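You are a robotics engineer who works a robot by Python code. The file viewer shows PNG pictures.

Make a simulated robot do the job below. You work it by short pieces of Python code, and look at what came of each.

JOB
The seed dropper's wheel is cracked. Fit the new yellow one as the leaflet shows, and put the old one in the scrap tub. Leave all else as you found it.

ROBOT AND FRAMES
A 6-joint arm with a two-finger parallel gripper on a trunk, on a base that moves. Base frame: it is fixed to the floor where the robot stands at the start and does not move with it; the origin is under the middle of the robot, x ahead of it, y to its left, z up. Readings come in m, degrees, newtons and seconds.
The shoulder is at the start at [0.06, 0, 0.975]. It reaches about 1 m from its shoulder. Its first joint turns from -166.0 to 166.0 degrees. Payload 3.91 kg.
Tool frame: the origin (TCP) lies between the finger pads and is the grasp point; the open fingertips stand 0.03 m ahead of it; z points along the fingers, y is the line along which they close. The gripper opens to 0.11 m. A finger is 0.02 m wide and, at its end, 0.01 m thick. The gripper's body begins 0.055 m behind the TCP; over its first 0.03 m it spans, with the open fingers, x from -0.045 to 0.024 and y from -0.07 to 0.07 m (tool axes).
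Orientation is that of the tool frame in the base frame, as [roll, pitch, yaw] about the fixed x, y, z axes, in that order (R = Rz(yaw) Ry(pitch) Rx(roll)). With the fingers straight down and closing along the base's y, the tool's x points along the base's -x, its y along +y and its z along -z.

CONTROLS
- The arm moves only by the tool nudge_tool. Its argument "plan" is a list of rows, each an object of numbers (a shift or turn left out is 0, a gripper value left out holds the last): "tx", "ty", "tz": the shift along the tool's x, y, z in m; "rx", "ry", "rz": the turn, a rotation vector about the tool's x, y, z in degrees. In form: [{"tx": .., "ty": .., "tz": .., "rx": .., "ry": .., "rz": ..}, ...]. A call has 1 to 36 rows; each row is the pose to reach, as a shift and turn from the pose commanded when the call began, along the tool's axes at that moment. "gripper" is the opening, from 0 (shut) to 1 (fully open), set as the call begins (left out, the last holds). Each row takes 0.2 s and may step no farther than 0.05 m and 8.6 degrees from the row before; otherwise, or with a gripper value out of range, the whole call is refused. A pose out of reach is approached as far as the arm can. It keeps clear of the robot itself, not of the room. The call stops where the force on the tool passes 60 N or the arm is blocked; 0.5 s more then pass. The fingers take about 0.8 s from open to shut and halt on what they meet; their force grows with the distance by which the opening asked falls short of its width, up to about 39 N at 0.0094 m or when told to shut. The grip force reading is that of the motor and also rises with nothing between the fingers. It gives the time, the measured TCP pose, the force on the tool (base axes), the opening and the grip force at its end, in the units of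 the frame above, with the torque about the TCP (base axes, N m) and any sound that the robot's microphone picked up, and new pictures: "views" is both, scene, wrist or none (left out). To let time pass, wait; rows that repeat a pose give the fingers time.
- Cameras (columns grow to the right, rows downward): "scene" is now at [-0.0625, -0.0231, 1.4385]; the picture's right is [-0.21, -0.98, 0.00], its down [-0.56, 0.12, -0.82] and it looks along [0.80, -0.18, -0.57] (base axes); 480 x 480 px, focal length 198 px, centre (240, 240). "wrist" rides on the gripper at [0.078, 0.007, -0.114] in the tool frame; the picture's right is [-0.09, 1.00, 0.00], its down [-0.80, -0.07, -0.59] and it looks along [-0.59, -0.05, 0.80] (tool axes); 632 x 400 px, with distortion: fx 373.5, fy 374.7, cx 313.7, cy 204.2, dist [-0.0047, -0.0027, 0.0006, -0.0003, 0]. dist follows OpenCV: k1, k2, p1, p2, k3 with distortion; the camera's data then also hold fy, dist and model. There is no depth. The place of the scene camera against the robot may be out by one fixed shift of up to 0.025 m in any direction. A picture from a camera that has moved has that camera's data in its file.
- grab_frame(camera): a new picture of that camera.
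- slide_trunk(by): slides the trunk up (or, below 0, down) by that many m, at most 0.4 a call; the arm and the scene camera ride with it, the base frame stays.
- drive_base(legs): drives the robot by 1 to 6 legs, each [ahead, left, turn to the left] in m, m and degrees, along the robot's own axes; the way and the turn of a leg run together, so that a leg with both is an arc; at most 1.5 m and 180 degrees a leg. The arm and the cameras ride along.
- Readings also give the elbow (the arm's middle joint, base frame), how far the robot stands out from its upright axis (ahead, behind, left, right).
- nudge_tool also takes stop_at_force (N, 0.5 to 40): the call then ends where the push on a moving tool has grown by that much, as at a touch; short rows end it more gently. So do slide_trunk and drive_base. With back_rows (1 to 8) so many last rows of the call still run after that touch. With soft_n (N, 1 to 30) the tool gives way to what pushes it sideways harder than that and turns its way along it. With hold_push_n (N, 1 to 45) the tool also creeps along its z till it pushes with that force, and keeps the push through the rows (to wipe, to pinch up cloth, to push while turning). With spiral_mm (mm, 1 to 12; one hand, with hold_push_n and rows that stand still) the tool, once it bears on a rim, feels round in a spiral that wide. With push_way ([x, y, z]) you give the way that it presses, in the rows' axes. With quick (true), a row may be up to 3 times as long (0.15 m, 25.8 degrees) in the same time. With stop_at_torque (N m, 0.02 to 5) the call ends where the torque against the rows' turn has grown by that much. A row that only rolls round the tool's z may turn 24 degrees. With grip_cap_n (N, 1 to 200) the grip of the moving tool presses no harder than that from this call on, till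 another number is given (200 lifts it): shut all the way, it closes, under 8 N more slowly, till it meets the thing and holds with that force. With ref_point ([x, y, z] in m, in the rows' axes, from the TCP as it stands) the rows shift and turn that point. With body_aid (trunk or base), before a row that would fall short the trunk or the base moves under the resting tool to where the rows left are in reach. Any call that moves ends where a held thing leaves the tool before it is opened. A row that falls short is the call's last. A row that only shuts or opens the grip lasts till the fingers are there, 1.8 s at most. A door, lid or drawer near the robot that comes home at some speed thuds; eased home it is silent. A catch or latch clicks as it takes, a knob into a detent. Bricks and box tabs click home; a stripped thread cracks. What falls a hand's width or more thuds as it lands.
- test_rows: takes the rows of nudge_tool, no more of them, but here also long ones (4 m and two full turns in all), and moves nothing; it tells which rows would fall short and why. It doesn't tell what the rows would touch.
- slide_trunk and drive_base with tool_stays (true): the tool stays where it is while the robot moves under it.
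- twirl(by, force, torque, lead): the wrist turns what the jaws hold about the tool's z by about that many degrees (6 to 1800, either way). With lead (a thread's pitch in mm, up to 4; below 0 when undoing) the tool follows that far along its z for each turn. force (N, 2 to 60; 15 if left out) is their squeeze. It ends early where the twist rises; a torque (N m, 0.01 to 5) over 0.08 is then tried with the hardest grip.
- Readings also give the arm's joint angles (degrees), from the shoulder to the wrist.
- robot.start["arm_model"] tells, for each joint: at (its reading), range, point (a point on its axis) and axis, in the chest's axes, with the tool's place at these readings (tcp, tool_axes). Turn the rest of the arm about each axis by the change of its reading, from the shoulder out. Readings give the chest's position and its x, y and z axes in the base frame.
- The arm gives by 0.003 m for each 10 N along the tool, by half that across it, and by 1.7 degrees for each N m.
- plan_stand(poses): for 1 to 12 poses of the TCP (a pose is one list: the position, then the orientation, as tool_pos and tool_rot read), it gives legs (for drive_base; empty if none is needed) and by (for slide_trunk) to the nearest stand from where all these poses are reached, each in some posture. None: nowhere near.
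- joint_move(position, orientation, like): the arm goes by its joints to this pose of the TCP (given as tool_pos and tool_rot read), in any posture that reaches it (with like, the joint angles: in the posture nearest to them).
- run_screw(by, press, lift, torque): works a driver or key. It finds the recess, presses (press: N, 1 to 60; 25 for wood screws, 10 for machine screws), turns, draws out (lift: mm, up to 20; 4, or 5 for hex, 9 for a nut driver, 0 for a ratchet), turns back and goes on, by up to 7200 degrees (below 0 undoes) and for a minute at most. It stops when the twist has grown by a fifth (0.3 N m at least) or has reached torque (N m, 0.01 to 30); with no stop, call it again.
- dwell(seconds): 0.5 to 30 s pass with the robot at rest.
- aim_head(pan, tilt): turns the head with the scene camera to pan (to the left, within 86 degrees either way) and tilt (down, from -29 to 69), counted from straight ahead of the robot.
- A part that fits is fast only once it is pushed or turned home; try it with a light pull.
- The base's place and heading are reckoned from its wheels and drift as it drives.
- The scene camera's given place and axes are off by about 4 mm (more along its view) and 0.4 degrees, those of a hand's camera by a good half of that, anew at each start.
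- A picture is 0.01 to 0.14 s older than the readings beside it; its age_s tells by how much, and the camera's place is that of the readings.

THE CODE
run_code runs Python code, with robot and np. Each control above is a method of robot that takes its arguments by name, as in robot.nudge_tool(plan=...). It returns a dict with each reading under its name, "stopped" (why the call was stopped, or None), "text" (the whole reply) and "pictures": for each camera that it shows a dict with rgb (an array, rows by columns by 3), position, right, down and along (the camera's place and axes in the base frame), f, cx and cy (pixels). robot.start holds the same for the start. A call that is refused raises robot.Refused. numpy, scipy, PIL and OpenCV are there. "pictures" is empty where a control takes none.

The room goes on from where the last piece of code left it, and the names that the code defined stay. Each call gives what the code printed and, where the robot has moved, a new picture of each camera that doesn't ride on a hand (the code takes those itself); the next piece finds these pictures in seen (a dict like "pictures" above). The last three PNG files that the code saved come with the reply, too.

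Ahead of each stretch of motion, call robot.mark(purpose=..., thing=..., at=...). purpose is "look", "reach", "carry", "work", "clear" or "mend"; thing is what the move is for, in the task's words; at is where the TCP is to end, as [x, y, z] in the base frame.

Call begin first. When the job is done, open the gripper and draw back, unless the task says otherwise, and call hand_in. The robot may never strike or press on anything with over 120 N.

Request:
begin()

```text
The code runs in /workdir/runs/start0.
t: 0.0
tool_pos: [0.4232, 0.0622, 1.1307]
tool_rot: [-180.0, 0.0, -180.0]
ft_force: [0.1, 0.8, -0.2]
ft_torque: [0.0, 0.02, -0.02]
width: 0.1099
grasp_force: 0.1
joint angles: [-20.1, 7.4, 0.0, 86.1, 0.0, 86.4, 20.1]
elbow: [0.0648, 0.0027, 1.4069]
trunk travel left (down, up): [-0.39, 0.15]
robot x, y, heading: [0.0031, -0.0032, -0.0]
stands out: [0.469, 0.28, 0.28, 0.28]
chest position: [-0.0001, 0.0001, 0.9751]
chest axes: [[1.0, 0.0, -0.0003], [0.0, 1.0, -0.0002], [0.0003, 0.0002, 1.0]]
head pan, tilt: [-12.4, 35.0]
at 0 s; pictures: scene
```

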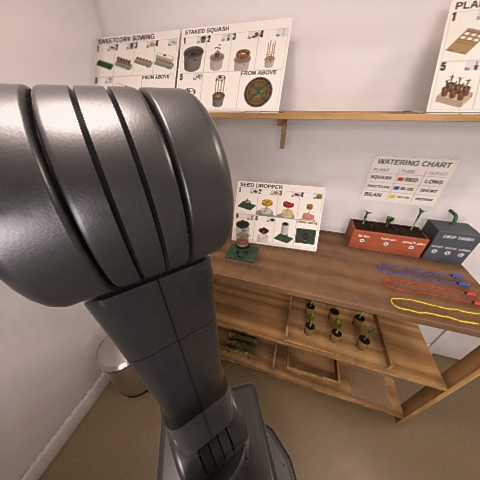

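```python
from PIL import Image
import cv2, json
print({k:v for k,v in robot.start.items() if k not in('pictures','text')})
def save(p,name,scale=1,crop=None):
    im=Image.fromarray(np.asarray(p['rgb']).astype(np.uint8))
    if crop: im=im.crop(crop)
    if scale!=1: im=im.resize((int(im.width*scale),int(im.height*scale)),Image.BICUBIC)
    im.save(name)
r=robot.grab_frame(camera='wrist'); w=r['pictures']['wrist']; print({k:v for k,v in w.items() if k!='rgb'})
save(w,'w.png',2)
r=robot.grab_frame(camera='scene'); s=r['pictures']['scene']; print({k:v for k,v in s.items() if k!='rgb'})
save(s,'s.png',6,(200,160,360,290))
```

```text
{'stopped': None, 't': 0.0, 'tool_pos': [0.4232, 0.0622, 1.1307], 'tool_rot': [-180.0, 0.0, -180.0], 'ft_force': [0.1, 0.8, -0.2], 'ft_torque': [0.0, 0.02, -0.02], 'width': 0.1099, 'grasp_force': 0.1, 'joint angles': [-20.1, 7.4, 0.0, 86.1, 0.0, 86.4, 20.1], 'elbow': [0.0648, 0.0027, 1.4069], 'trunk travel left (down, up)': [-0.39, 0.15], 'robot x, y, heading': [0.0031, -0.0032, -0.0], 'stands out': [0.469, 0.28, 0.28, 0.28], 'chest position': [-0.0001, 0.0001, 0.9751], 'chest axes': [[1.0, 0.0, -0.0003], [0.0, 1.0, -0.0002], [0.0003, 0.0002, 1.0]], 'head pan, tilt': [-12.4, 35.0], 'arm_model': {'at': [-20.1, 7.41, 0.0, 86.15, -0.01, 86.44, 20.1], 'range': [[-164.0, 164.0], [-84.0, 118.0], [0.0, 0.0], [2.0, 152.0], [-164.0, 164.0], [-115.0, 115.0], [-172.0, 172.0]], 'point': [[0.0598, -0.0002, -0.1799], [0.0597, -0.0002, 0.0001], [0.0753, 0.0055, 0.1281], [0.0651, 0.0017, 0.433], [0.1701, 0.0402, 0.376], [0.422, 0.0631, 0.3609], [0.422, 0.0631, 0.2909]], 'axis': [[0.0003, 0.0002, -1.0], [-0.3437, 0.9391, 0.0001], [0.0, 0.0, 0.0], [-0.3437, 0.9391, 0.0001], [0.9373, 0.3431, -0.0617], [-0.3437, 0.9391, 0.0], [0.0003, 0.0001, -1.0]], 'slides': [False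, False, False, False, False, False, False], 'tcp': [0.422, 0.0631, 0.1559], 'tool_axes': [[-1.0, 0.0, -0.0003], [0.0, 1.0, 0.0001], [0.0003, 0.0001, -1.0]]}}
{'position': array([0.3466, 0.0693, 1.2441]), 'right': array([8.670e-02, 9.962e-01, 6.000e-04]), 'down': array([ 0.8009, -0.0701,  0.5948]), 'along': array([ 0.5926, -0.0511, -0.8039]), 'f': 373.5, 'cx': 313.7, 'cy': 204.2, 'fy': 374.7, 'dist': array([-0.0047, -0.0027,  0.0006, -0.0003,  0.    ]), 'model': 'radial', 'age_s': 0.09}
{'position': array([-0.0625, -0.0231,  1.4385]), 'right': array([-2.139e-01, -9.769e-01,  3.000e-04]), 'down': array([-0.56  ,  0.1224, -0.8194]), 'along': array([ 0.8004, -0.1754, -0.5732]), 'f': 198.2, 'cx': 240.0, 'cy': 240.0, 'age_s': 0.094}
at 0 s; pictures: w.png, s.png
```

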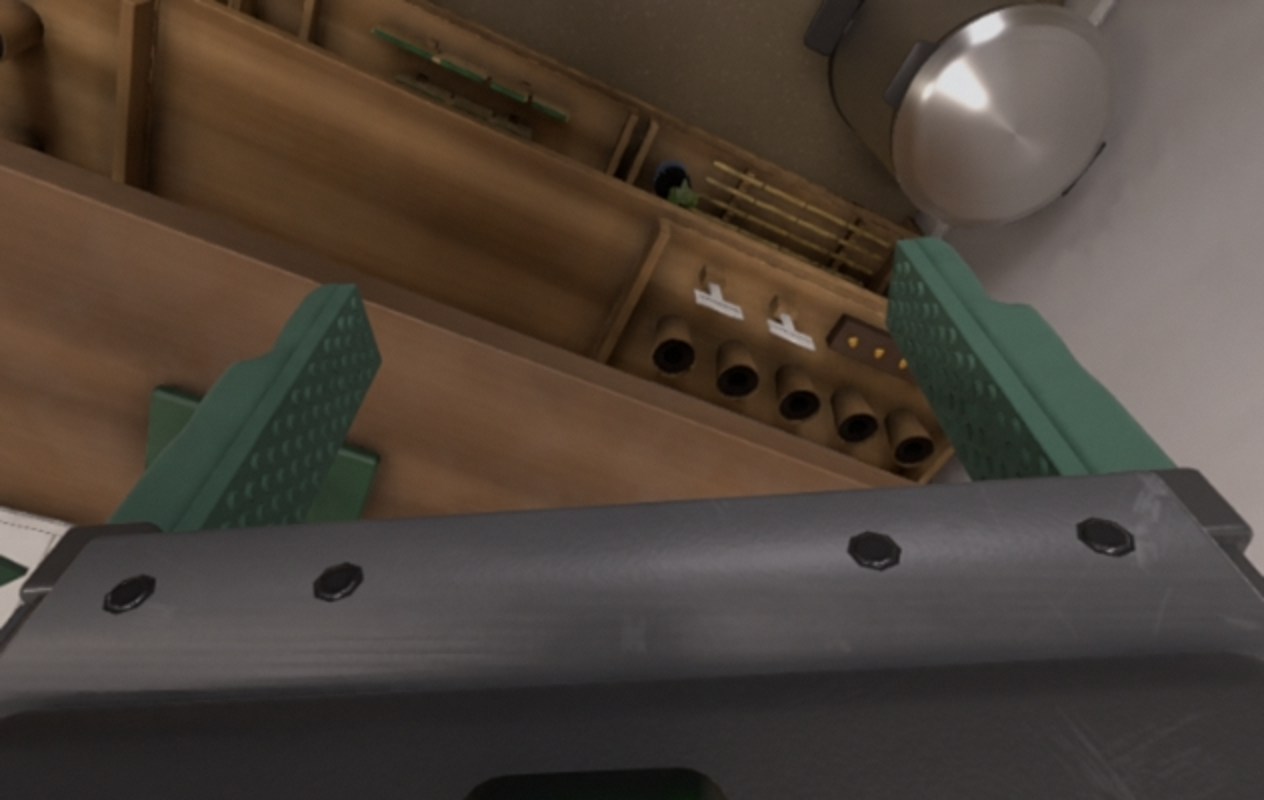

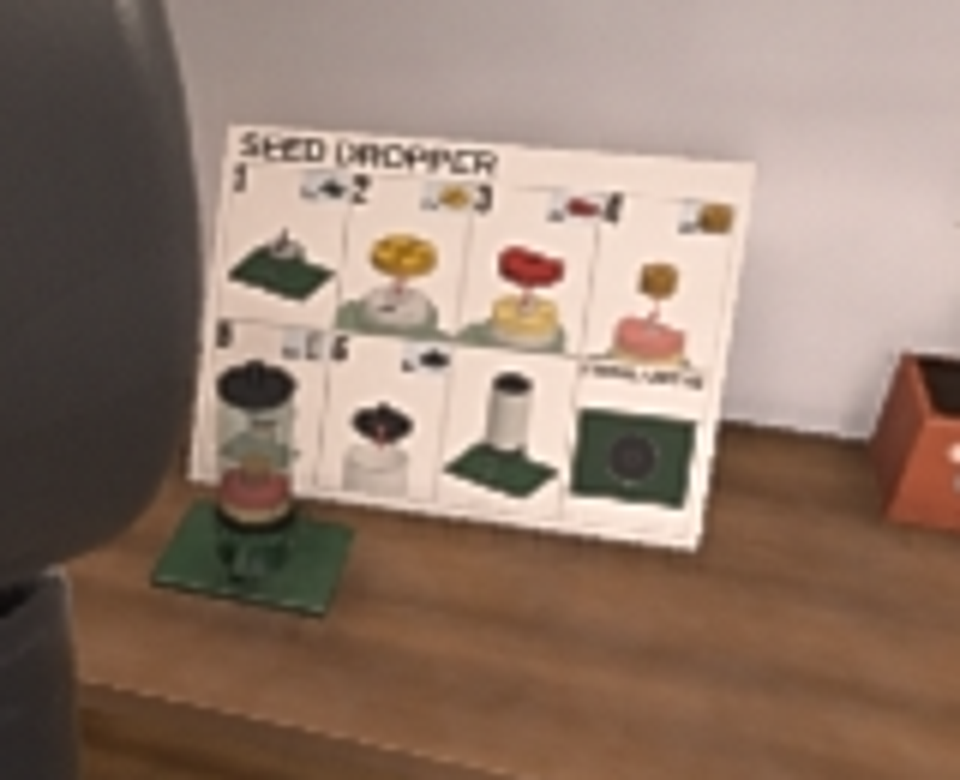

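```python
from scipy.spatial.transform import Rotation as Rot
np.set_printoptions(precision=4,suppress=True)
def ray(p,u,v):
    if 'dist' in p:
        K=np.array([[p['f'],0,p['cx']],[0,p['fy'],p['cy']],[0,0,1]])
        x,y=cv2.undistortPoints(np.array([[[u,v]]],float),K,np.array(p['dist']))[0,0]
    else: x,y=(u-p['cx'])/p['f'],(v-p['cy'])/p['f']
    d=np.array(p['along'])+x*np.array(p['right'])+y*np.array(p['down'])
    return np.array(p['position']),d/np.linalg.norm(d)
def onz(p,u,v,z):
    o,d=ray(p,u,v); return o+d*(z-o[2])/d[2]
def tri(*obs):
    A=np.zeros((3,3));b=np.zeros(3);rs=[ray(*o) for o in obs]
    for o,d in rs:
        M=np.eye(3)-np.outer(d,d);A+=M;b+=M@o
    X=np.linalg.solve(A,b)
    return X,[round(float(np.linalg.norm(np.cross(X-o,d))),4) for o,d in rs]
def proj(p,X):
    X=np.atleast_2d(X)-np.array(p['position'])
    c=np.stack([X@p['right'],X@p['down'],X@p['along']],1)
    if 'dist' in p:
        K=np.array([[p['f'],0,p['cx']],[0,p['fy'],p['cy']],[0,0,1]])
        return cv2.projectPoints(c,np.zeros(3),np.zeros(3),K,np.array(p['dist']))[0][:,0]
    return np.stack([p['cx']+p['f']*c[:,0]/c[:,2],p['cy']+p['f']*c[:,1]/c[:,2]],1)
s0,w0=s,w
print(tri((s,225.3,257.2),(w,189.5,228)), tri((s,254.2,262.3),(w,78.5,195)))
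z=tri((s,225.3,257.2),(w,189.5,228))[0][2]-0.005
for uv in [(0,82),(200,158),(430,243)]: print('edge w',onz(w,*uv,z))
for uv in [(215,274),(300,292),(470,331),(316,251),(232,241),(345,232)]: print('s',uv,onz(s,*uv,z))
save(s,'s.png',2.5)
```

```text
(array([ 0.6413, -0.1135,  0.8609]), [0.012, 0.012]) (array([ 0.5746, -0.2312,  0.8655]), [0.0119, 0.0119])
edge w [ 0.4461 -0.2682  0.8559]
edge w [ 0.5533 -0.0837  0.8559]
edge w [0.7141 0.2011 0.8559]
s (215, 274) [ 0.5343 -0.0485  0.8559]
s (300, 292) [ 0.3727 -0.3476  0.8559]
s (470, 331) [ 0.1186 -0.7921  0.8559]
s (316, 251) [ 0.5848 -0.5347  0.8559]
s (232, 241) [ 0.751  -0.1597  0.8559]
s (345, 232) [ 0.7032 -0.776   0.8559]
at 0 s; pictures: s.png
```

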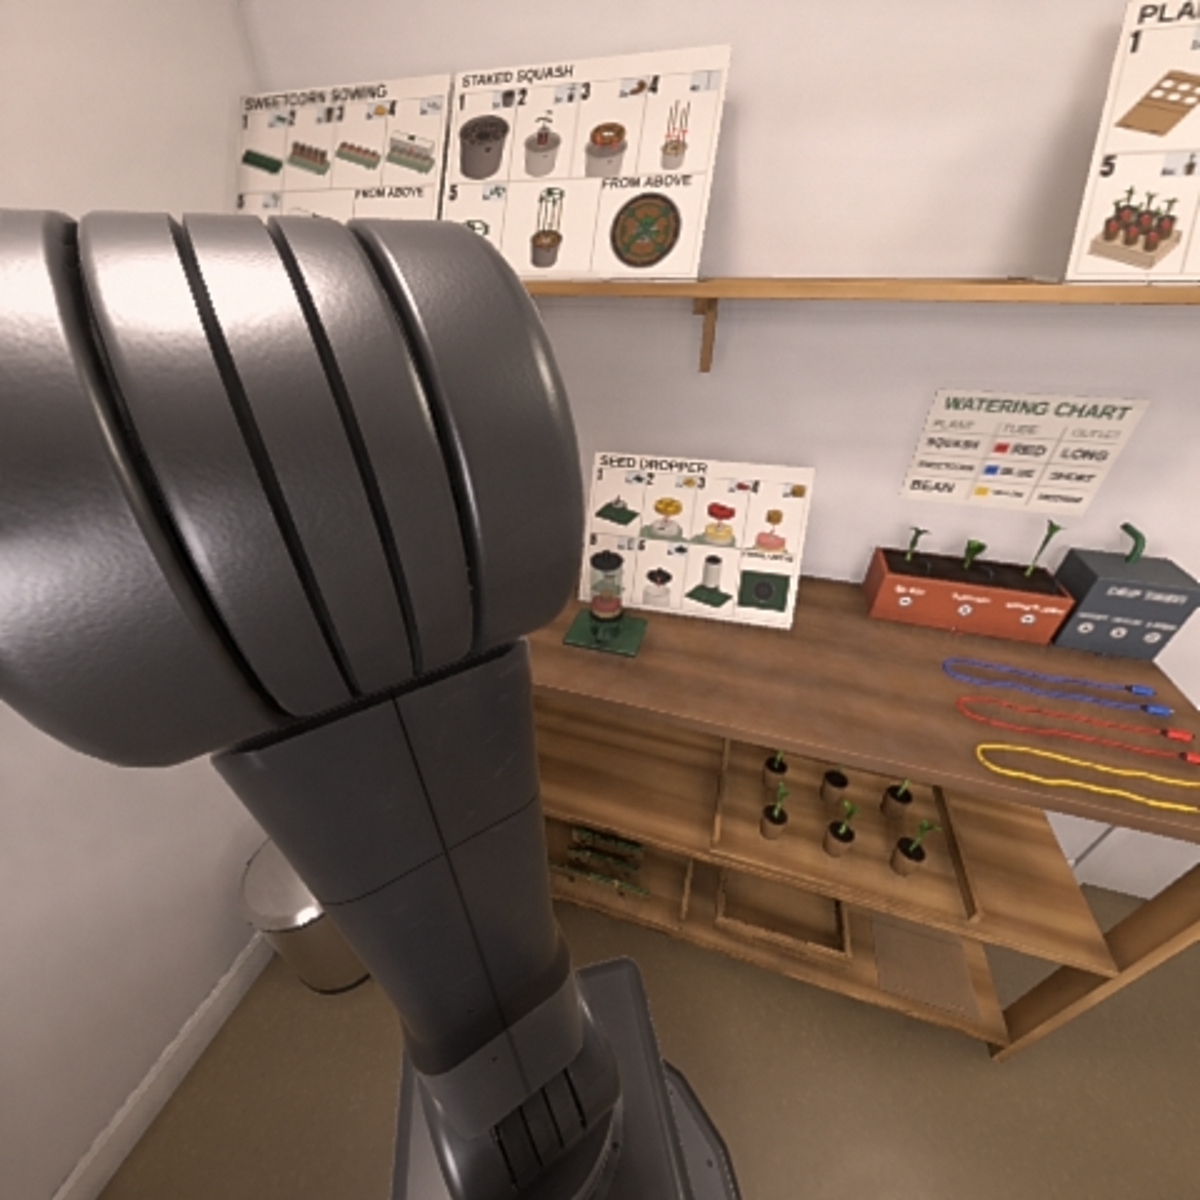

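```python
robot.mark(purpose='look',thing='new yellow wheel and scrap tub',at=[0.4232,0.0622,1.1307])
r=robot.aim_head(pan=35,tilt=35); s1=r['pictures']['scene']; print(r['text']); print({k:v for k,v in s1.items() if k!='rgb'})
save(s1,'s.png',2.5)
```

```text
t: 1.6
tool_pos: [0.4232, 0.0623, 1.1306]
tool_rot: [-180.0, 0.0, -180.0]
ft_force: [0.0, -0.2, -0.1]
ft_torque: [0.06, -0.03, 0.04]
width: 0.1099
grasp_force: 0.0
joint angles: [-20.1, 7.4, 0.0, 86.1, 0.0, 86.4, 20.1]
elbow: [0.0648, 0.0027, 1.4069]
trunk travel left (down, up): [-0.39, 0.15]
robot x, y, heading: [0.0031, -0.0032, -0.0]
stands out: [0.469, 0.28, 0.28, 0.28]
chest position: [-0.0001, 0.0001, 0.9751]
chest axes: [[1.0, 0.0, -0.0003], [0.0, 1.0, -0.0002], [0.0003, 0.0002, 1.0]]
head pan, tilt: [35.0, 35.0]
{'position': array([-0.0798,  0.0632,  1.4385]), 'right': array([ 0.5733, -0.8193,  0.    ]), 'down': array([-0.4697, -0.3287, -0.8194]), 'along': array([ 0.6713,  0.4698, -0.5733]), 'f': 198.2, 'cx': 240.0, 'cy': 240.0, 'age_s': 0.11}
at 2 s; pictures: scene, s.png
```

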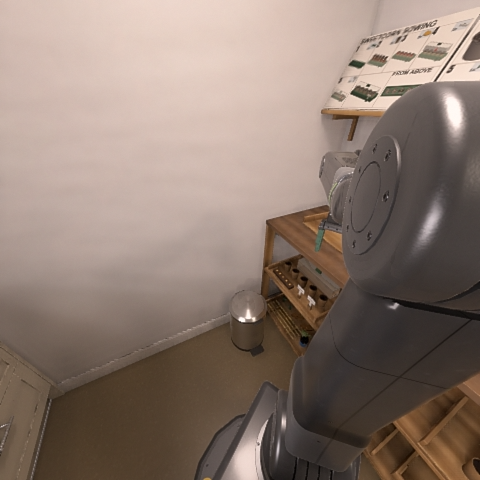

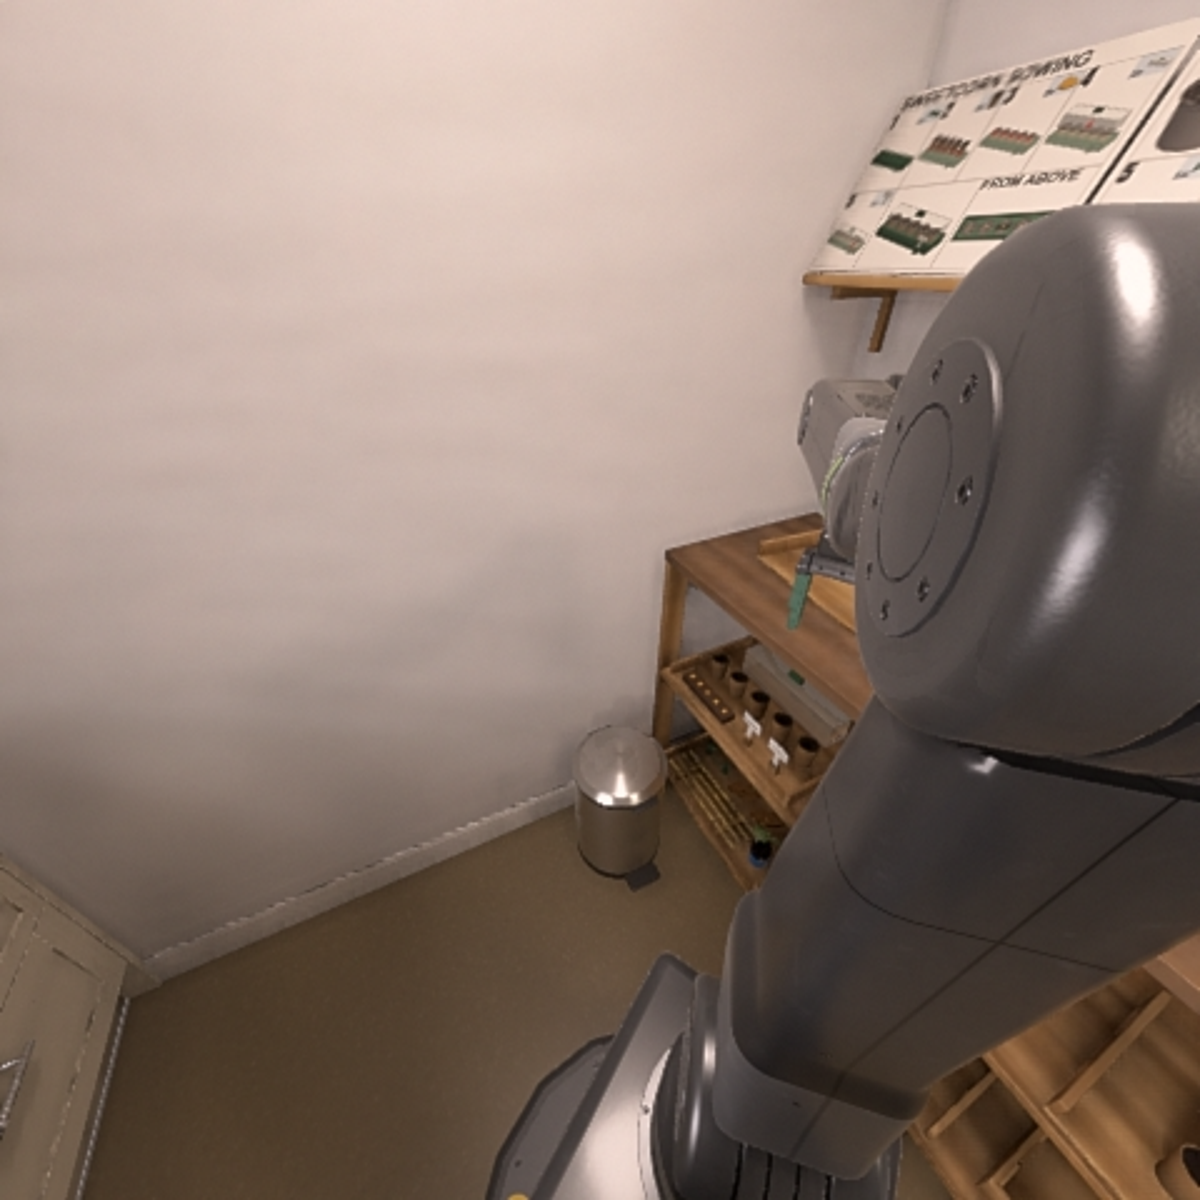

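```python
H=np.radians(-29.7); N=np.array([np.cos(H),np.sin(H),0]); L=np.array([-np.sin(H),np.cos(H),0]); Z=np.array([0,0,1.])
def B(n,l,z): return n*N+l*L+z*Z
def toB(X): return np.array([X@N,X@L,X[2]])
def RD(yaw,pitch=0):
    # fingers down, camera looking toward heading yaw(deg, base), pitched forward by pitch
    return Rot.from_euler('z',yaw,degrees=True)*Rot.from_euler('y',-pitch,degrees=True)*Rot.from_matrix(np.diag([-1.,1,-1]))
last=r
def pose(r=None):
    r=r or last
    return np.array(r['tool_pos']),Rot.from_euler('xyz',r['tool_rot'],degrees=True)
def rows_for(wps,step=0.04,astep=7.5,blend=0.0,ease=True):
    p0,R0=pose()
    P=[p0];Rs=[R0]
    for p,R in wps:
        P.append(np.array(p,float) if p is not None else P[-1]); Rs.append(R if R is not None else Rs[-1])
    # dense path
    dp=[];dr=[]
    for i in range(len(P)-1):
        rv=(Rs[i].inv()*Rs[i+1]).as_rotvec()
        c=max(np.linalg.norm(P[i+1]-P[i])/step,np.degrees(np.linalg.norm(rv))/astep)
        k=max(2,int(c*40))
        for t in np.arange(k)/k:
            dp.append(P[i]+(P[i+1]-P[i])*t); dr.append((R0.inv()*Rs[i]*Rot.from_rotvec(rv*t)).as_rotvec())
    dp.append(P[-1]);dr.append((R0.inv()*Rs[-1]).as_rotvec())
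    D=np.hstack([np.array(dp),np.array(dr)])
    if blend>0:
        h=int(blend/step*40); E=D.copy()
        for i in range(len(D)):
            k=min(h,i,len(D)-1-i); E[i]=D[i-k:i+k+1].mean(0)
        D=E
    c=np.maximum(np.linalg.norm(np.diff(D[:,:3],axis=0),axis=1)/step,np.degrees(np.linalg.norm(np.diff(D[:,3:],axis=0),axis=1))/astep)
    S=np.r_[0,np.cumsum(c)]; T=S[-1]
    if ease and T>1.5:
        n=int(np.ceil(T+1.0)); v=np.ones(n); v[0]=0.55; v[-1]=0.45
    else:
        n=max(1,int(np.ceil(T))); v=np.ones(n)
    ss=np.cumsum(v)/v.sum()*T
    rows=[]
    for s_ in ss:
        d=np.array([np.interp(s_,S,D[:,j]) for j in range(6)])
        t=R0.inv().apply(d[:3]-p0); a=np.degrees(d[3:])
        rows.append(dict(tx=float(t[0]),ty=float(t[1]),tz=float(t[2]),rx=float(a[0]),ry=float(a[1]),rz=float(a[2])))
    return rows
def show(r):
    print({k:r[k] for k in r if k in('t','stopped','tool_pos','tool_rot','ft_force','ft_torque','width','grasp_force','joint angles')})
    known=('t','stopped','tool_pos','tool_rot','ft_force','ft_torque','width','grasp_force','joint angles','elbow','trunk travel left (down, up)','robot x, y, heading','stands out','chest position','chest axes','head pan, tilt','text','pictures')
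    ex={k:r[k] for k in r if k not in known}
    if ex: print('   ',ex)
    for ln in r['text'].splitlines():
        if ln.split(':')[0] not in known and ln.split(':')[0] not in ex: print('   >',ln)
def go(wps,step=0.04,astep=7.5,blend=0.0,hold=0,**kw):
    global last
    rows=rows_for(wps,step,astep,blend); rows+= [rows[-1]]*hold
    last=robot.nudge_tool(plan=rows,**kw); show(last); return last
def test(wps,**k):
    print(robot.test_rows(plan=rows_for(wps,**k))['text'])
def cam(c):
    r=robot.grab_frame(camera=c); p=r['pictures'][c]; p['tool']=pose(); return p
def avg(c,n=6):
    ps=[cam(c) for _ in range(n)]; p=dict(ps[-1]); p['rgb']=np.mean([np.asarray(q['rgb'],float) for q in ps],0); return p
wp=[(B(0.585,0.04,1.115),RD(-27,43))]
test(wp)
robot.mark(purpose='look',thing='seed dropper leaflet',at=list(wp[0][0]))
go(wp)
w1=avg('wrist'); save(w1,'w.png',2.5); Image.open('w.png').rotate(180).save('w.png')
s2=avg('scene'); save(s2,'s.png',5,(250,150,480,330))
```

```text
every row is in reach
{'stopped': None, 't': 4.1, 'tool_pos': [0.5275, -0.2546, 1.1153], 'tool_rot': [-179.9, 42.9, 153.1], 'ft_force': [-0.4, 0.0, 0.1], 'ft_torque': [0.01, -0.01, 0.01], 'width': 0.1099, 'grasp_force': 0.1, 'joint angles': [19.8, 13.6, 0.0, 92.7, -9.5, 31.4, 13.3]}
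    {"joints allow a turn about the tool's z of": [160.0, -180.0]}
at 4 s; pictures: scene, w.png, s.png
```

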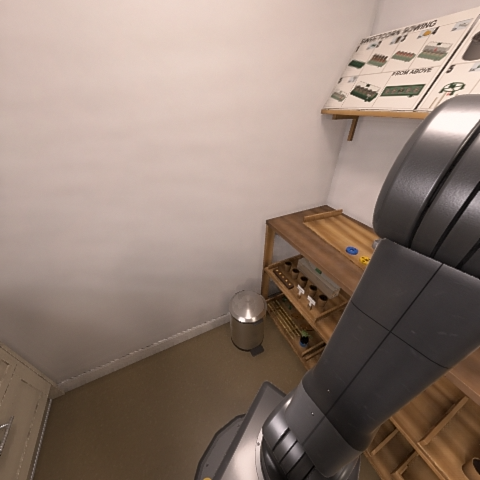

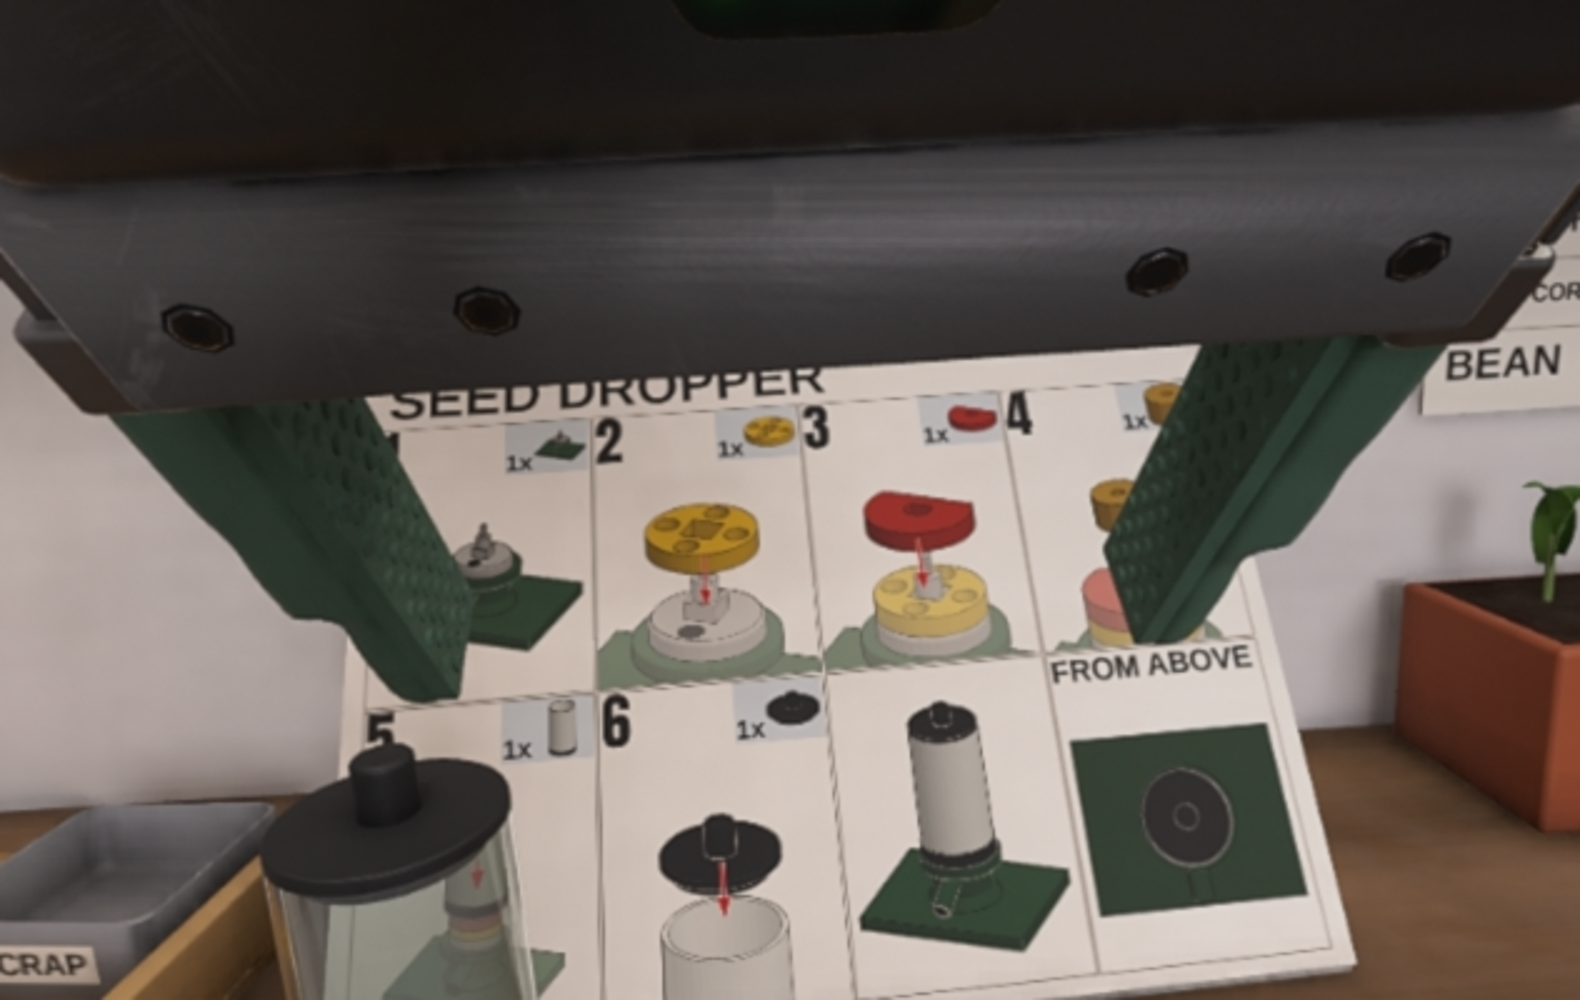

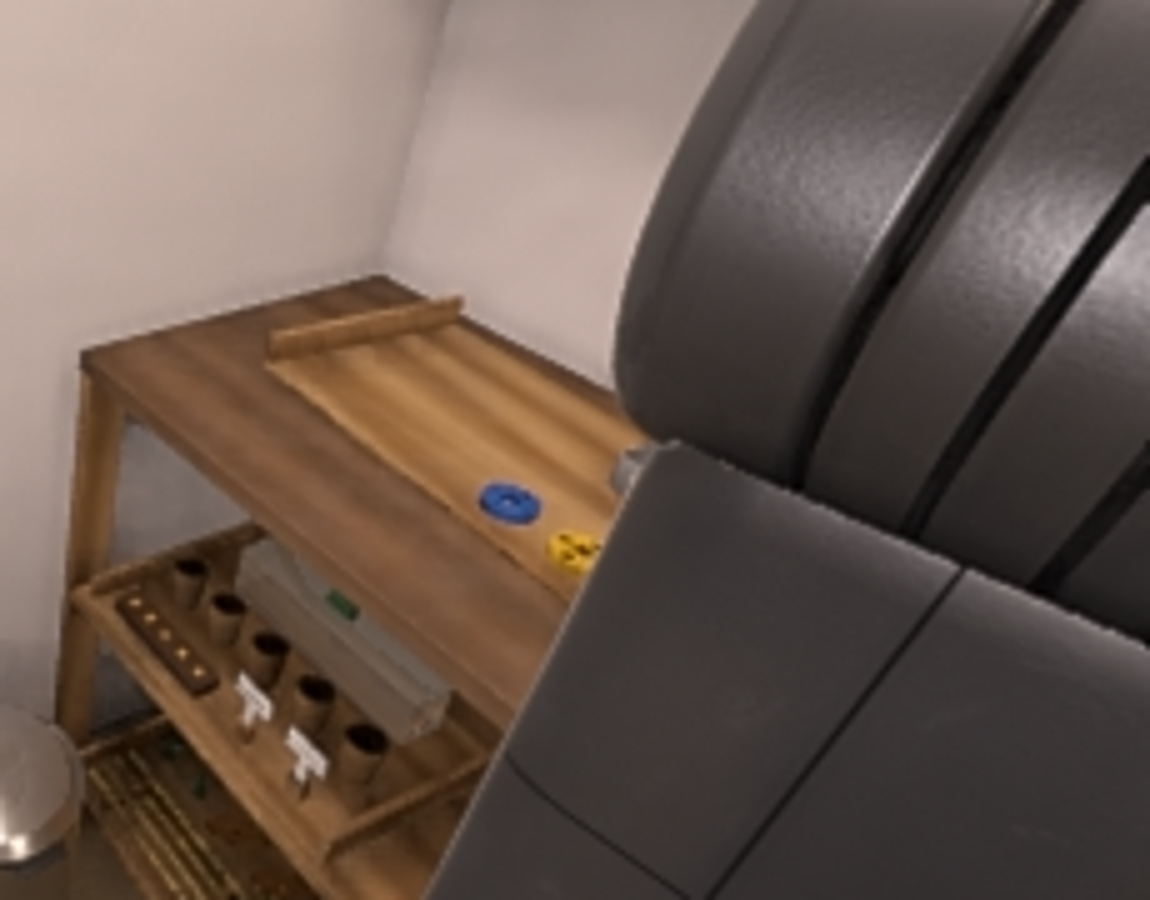

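```python
def up(p,name,scale,crop=None,grid=0):
    # upright (rotated 180) view; crop in upright pixel coords
    im=Image.fromarray(np.clip(np.asarray(p['rgb']),0,255).astype(np.uint8)).rotate(180)
    if crop: im=im.crop(crop)
    im=im.resize((int(im.width*scale),int(im.height*scale)),Image.BICUBIC); im.save(name)
def U(p,x,y,scale,crop=(0,0)):
    # from upright zoomed coordinates to raw pixel
    return (p,632-(crop[0]+x/scale)-0.5,400-(crop[1]+y/scale)-0.5)
up(w1,'a.png',8,(230,150,420,275))
up(w1,'b.png',6,(0,260,260,400))
X,e=tri(U(w1,383,762,2.5),(s0,200+256/6-.5,160+366/6-.5)); print('knob top',X,toB(X),e)
X,e=tri(U(w1,1354,962,2.5),(s0,200+698/6-.5,160+549/6-.5)); print('leaflet corner',X,toB(X),e)
for nm,uv in dict(blue=(510,500),yellow=(577,548),trayL=(268,362),trayLb=(460,318),benchL=(82,352),benchLb=(382,275)).items():
    X=onz(s2,250+uv[0]/5-.5,150+uv[1]/5-.5,0.865); print(nm,X,toB(X))
for uv in [(275,805),(85,805),(140,925)]:
    X=onz(*U(w1,*uv,2.5),0.91); print('tub',X,toB(X))
```

```text
knob top [ 0.667  -0.1989  1.0272] [0.6779 0.1577 1.0272] [0.0112, 0.0112]
leaflet corner [ 0.5885 -0.5379  0.8648] [ 0.7777 -0.1757  0.8648] [0.0104, 0.0104]
blue [0.8297 0.0563 0.865 ] [0.6929 0.46   0.865 ]
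yellow [ 0.7885 -0.006   0.865 ] [0.6879 0.3854 0.865 ]
trayL [0.9523 0.3377 0.865 ] [0.6599 0.7652 0.865 ]
trayLb [1.1971 0.1804 0.865 ] [0.9504 0.7498 0.865 ]
benchL [0.8496 0.5263 0.865 ] [0.4772 0.8781 0.865 ]
benchLb [1.2703 0.2961 0.865 ] [0.9567 0.8866 0.865 ]
tub [ 0.9422 -0.1704  0.91  ] [0.9029 0.3188 0.91  ]
tub [ 1.0072 -0.0818  0.91  ] [0.9155 0.428  0.91  ]
tub [ 0.861  -0.1172  0.91  ] [0.806  0.3248 0.91  ]
at 4 s; pictures: a.png, b.png
```

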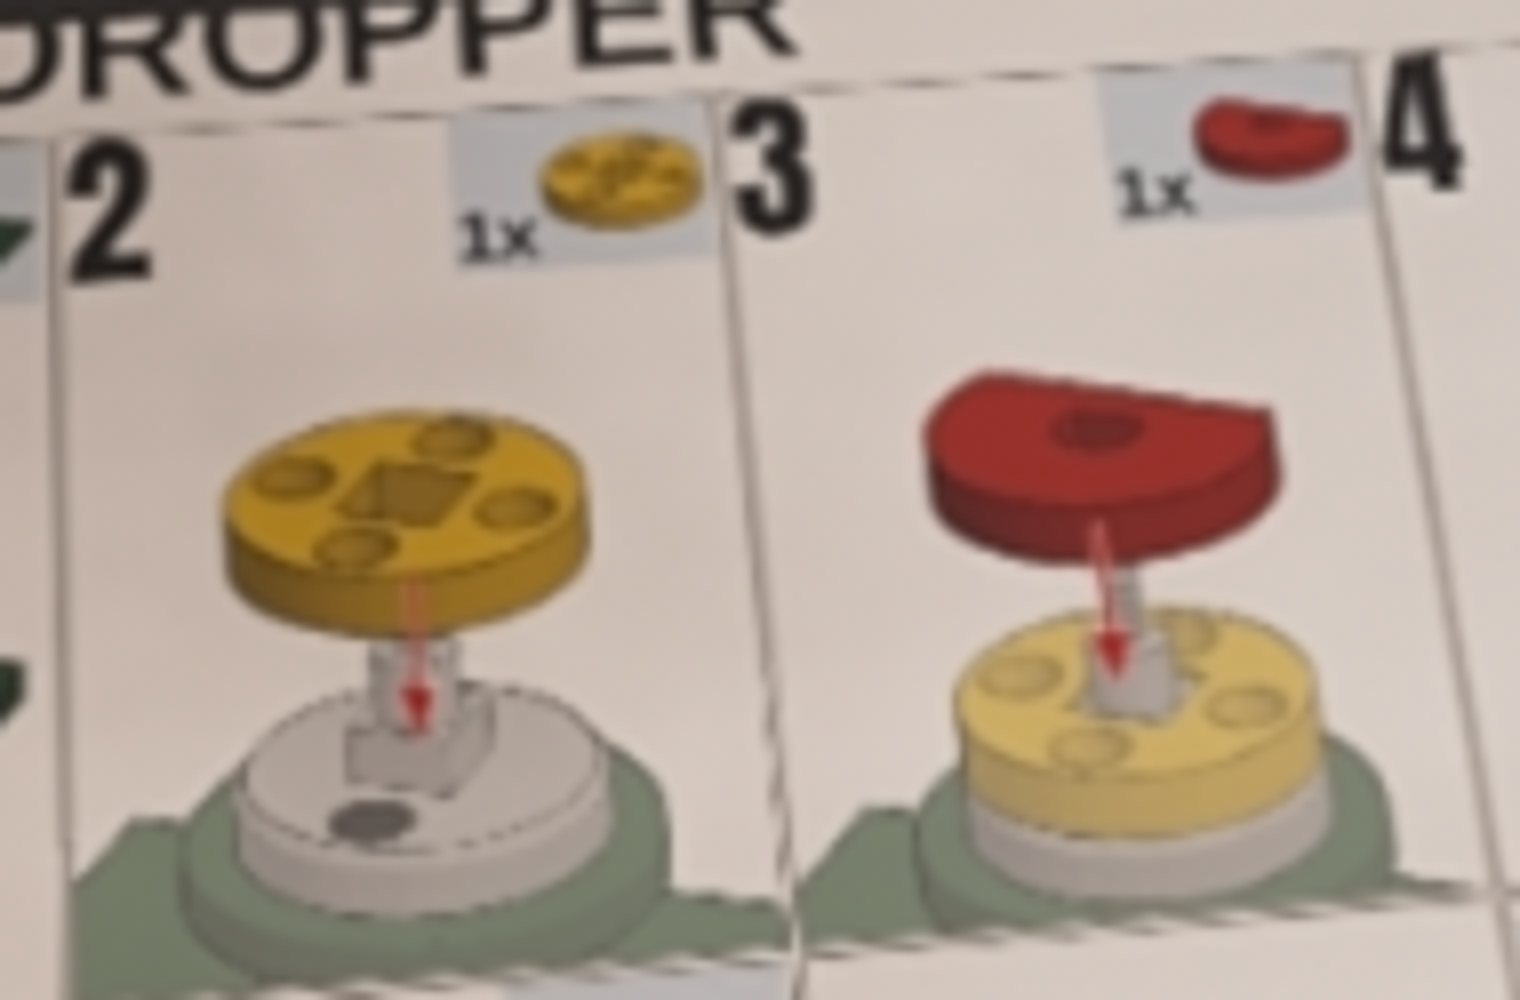

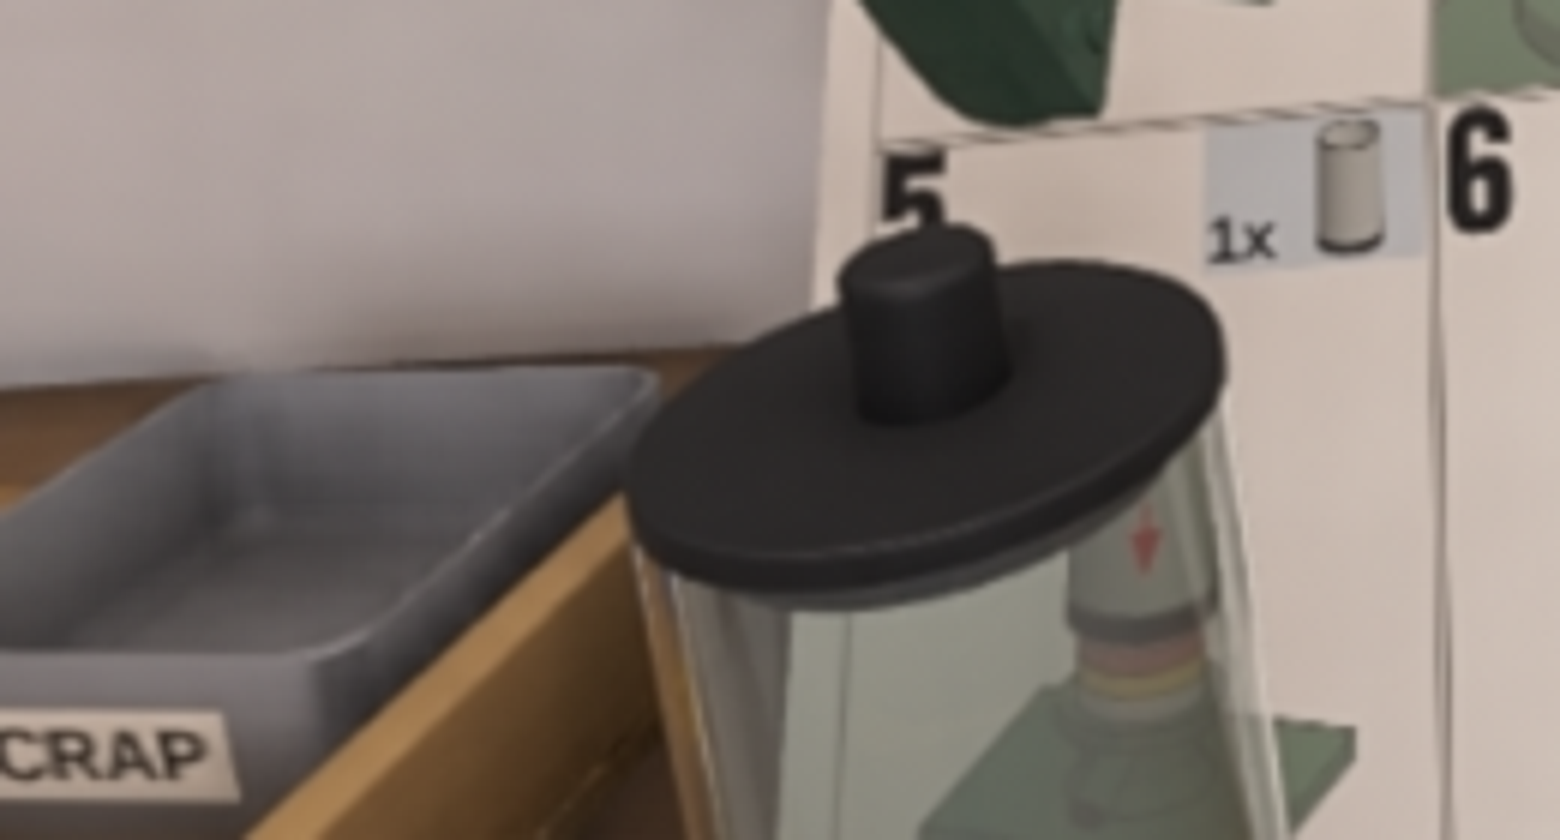

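```python
d=B(0.14,0.19,0); print(d)
robot.mark(purpose='reach',thing='seed dropper',at=list(pose()[0]))
last=robot.drive_base(legs=[[float(d[0]),float(d[1]),0]],tool_stays=True); print(last['text'])
robot.mark(purpose='look',thing='seed dropper',at=list(pose()[0]))
last=robot.aim_head(pan=-52,tilt=38)
s3=avg('scene'); w2=avg('wrist'); up(w2,'w.png',2.5); save(s3,'s.png',6,(100,150,320,320))
```

```text
[0.2157 0.0957 0.    ]
t: 9.4
tool_pos: [0.5269, -0.2576, 1.1163]
tool_rot: [-179.9, 42.9, 153.3]
ft_force: [-0.2, 0.2, 0.0]
ft_torque: [-0.02, 0.02, 0.03]
width: 0.1099
grasp_force: 0.1
joint angles: [55.5, 2.3, 0.0, 97.5, 27.6, 44.4, -42.3]
elbow: [0.2536, 0.1232, 1.4086]
trunk travel left (down, up): [-0.39, 0.15]
robot x, y, heading: [0.2136, 0.0906, 0.3]
stands out: [0.365, 0.28, 0.28, 0.421]
chest position: [0.214, 0.0915, 0.9749]
chest axes: [[1.0, 0.0038, 0.0003], [-0.0038, 1.0, 0.0006], [-0.0003, -0.0006, 1.0]]
head pan, tilt: [35.0, 35.0]
at 11 s; pictures: scene, w.png, s.png
```

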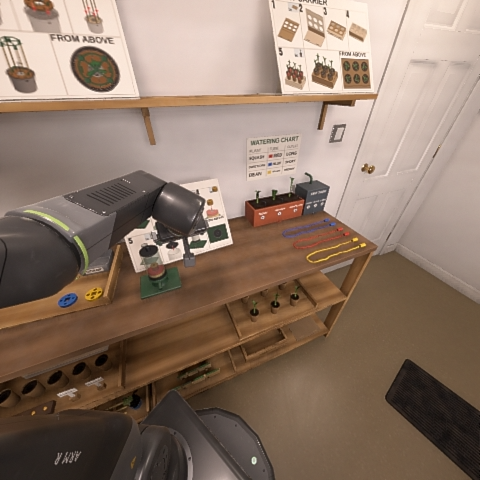

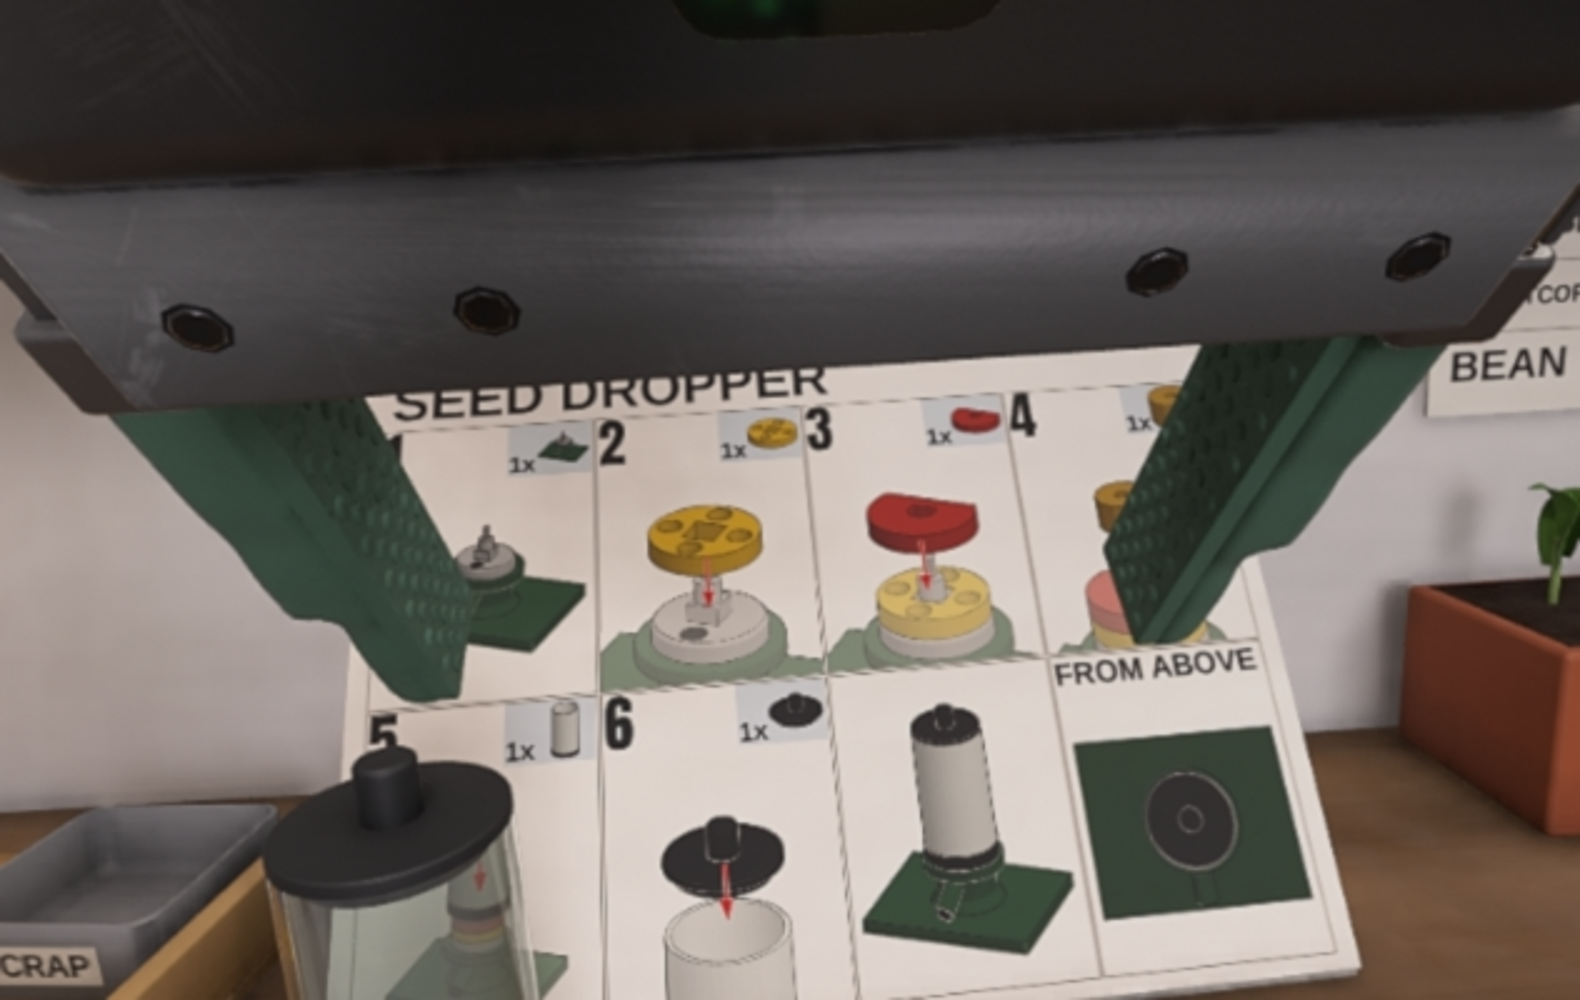

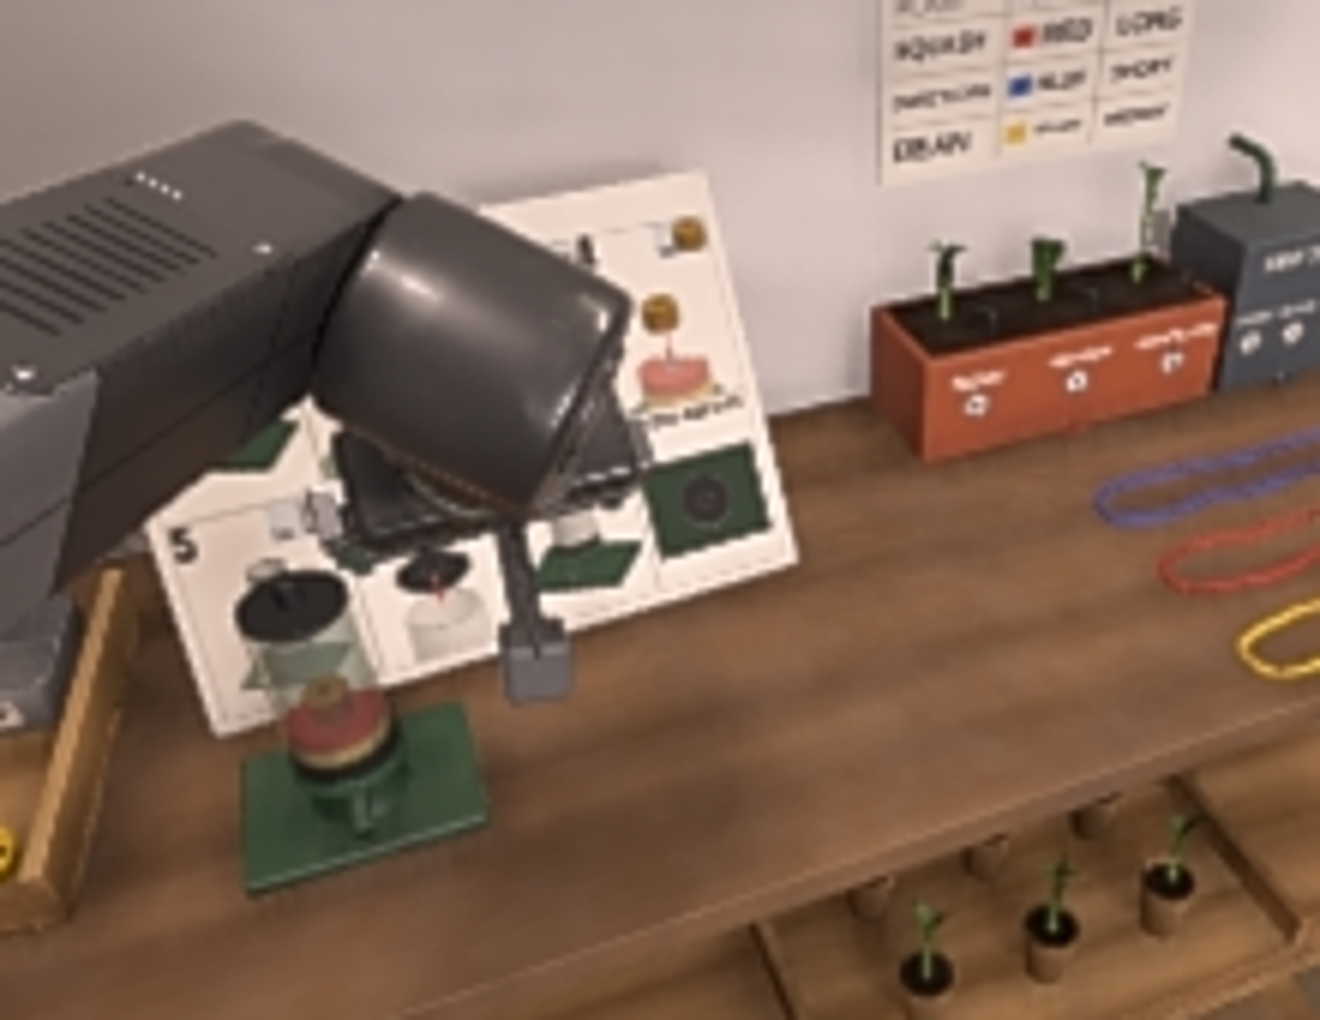

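```python
def S(p,x,y,scale,crop): return (p,crop[0]+x/scale-.5,crop[1]+y/scale-.5)
for uv in [(248,888),(488,818),(462,703),(243,762)]:
    X=onz(*S(s3,*uv,6,(100,150)),0.865); print(X,toB(X))
print(tri(U(w2,385,764,2.5),S(s3,281,586,6,(100,150))))
wp=[(B(0.635,0.15,1.09),RD(-29.7,0))]
robot.mark(purpose='reach',thing='hopper lid',at=list(wp[0][0]))
go(wp,gripper=0.65)
w3=avg('wrist'); up(w3,'w.png',2.5); up(w3,'a.png',5,(170,150,470,400))
```

```text
[ 0.6297 -0.1058  0.865 ] [0.5994 0.2201 0.865 ]
[ 0.563  -0.2217  0.865 ] [0.5989 0.0864 0.865 ]
[ 0.6534 -0.2721  0.865 ] [0.7024 0.0874 0.865 ]
[ 0.7194 -0.1545  0.865 ] [0.7014 0.2222 0.865 ]
(array([ 0.653 , -0.1975,  1.0305]), [0.012, 0.012])
{'stopped': None, 't': 13.4, 'tool_pos': [0.6266, -0.184, 1.0885], 'tool_rot': [-180.0, 0.0, 150.3], 'ft_force': [0.0, -0.9, 0.5], 'ft_torque': [0.0, 0.01, -0.02], 'width': 0.072, 'grasp_force': 0.0, 'joint angles': [30.0, 19.1, 0.0, 79.4, -0.1, 81.4, 0.0]}
    {"joints allow a turn about the tool's z of": [170.0, -170.0]}
at 13 s; pictures: scene, w.png, a.png
```

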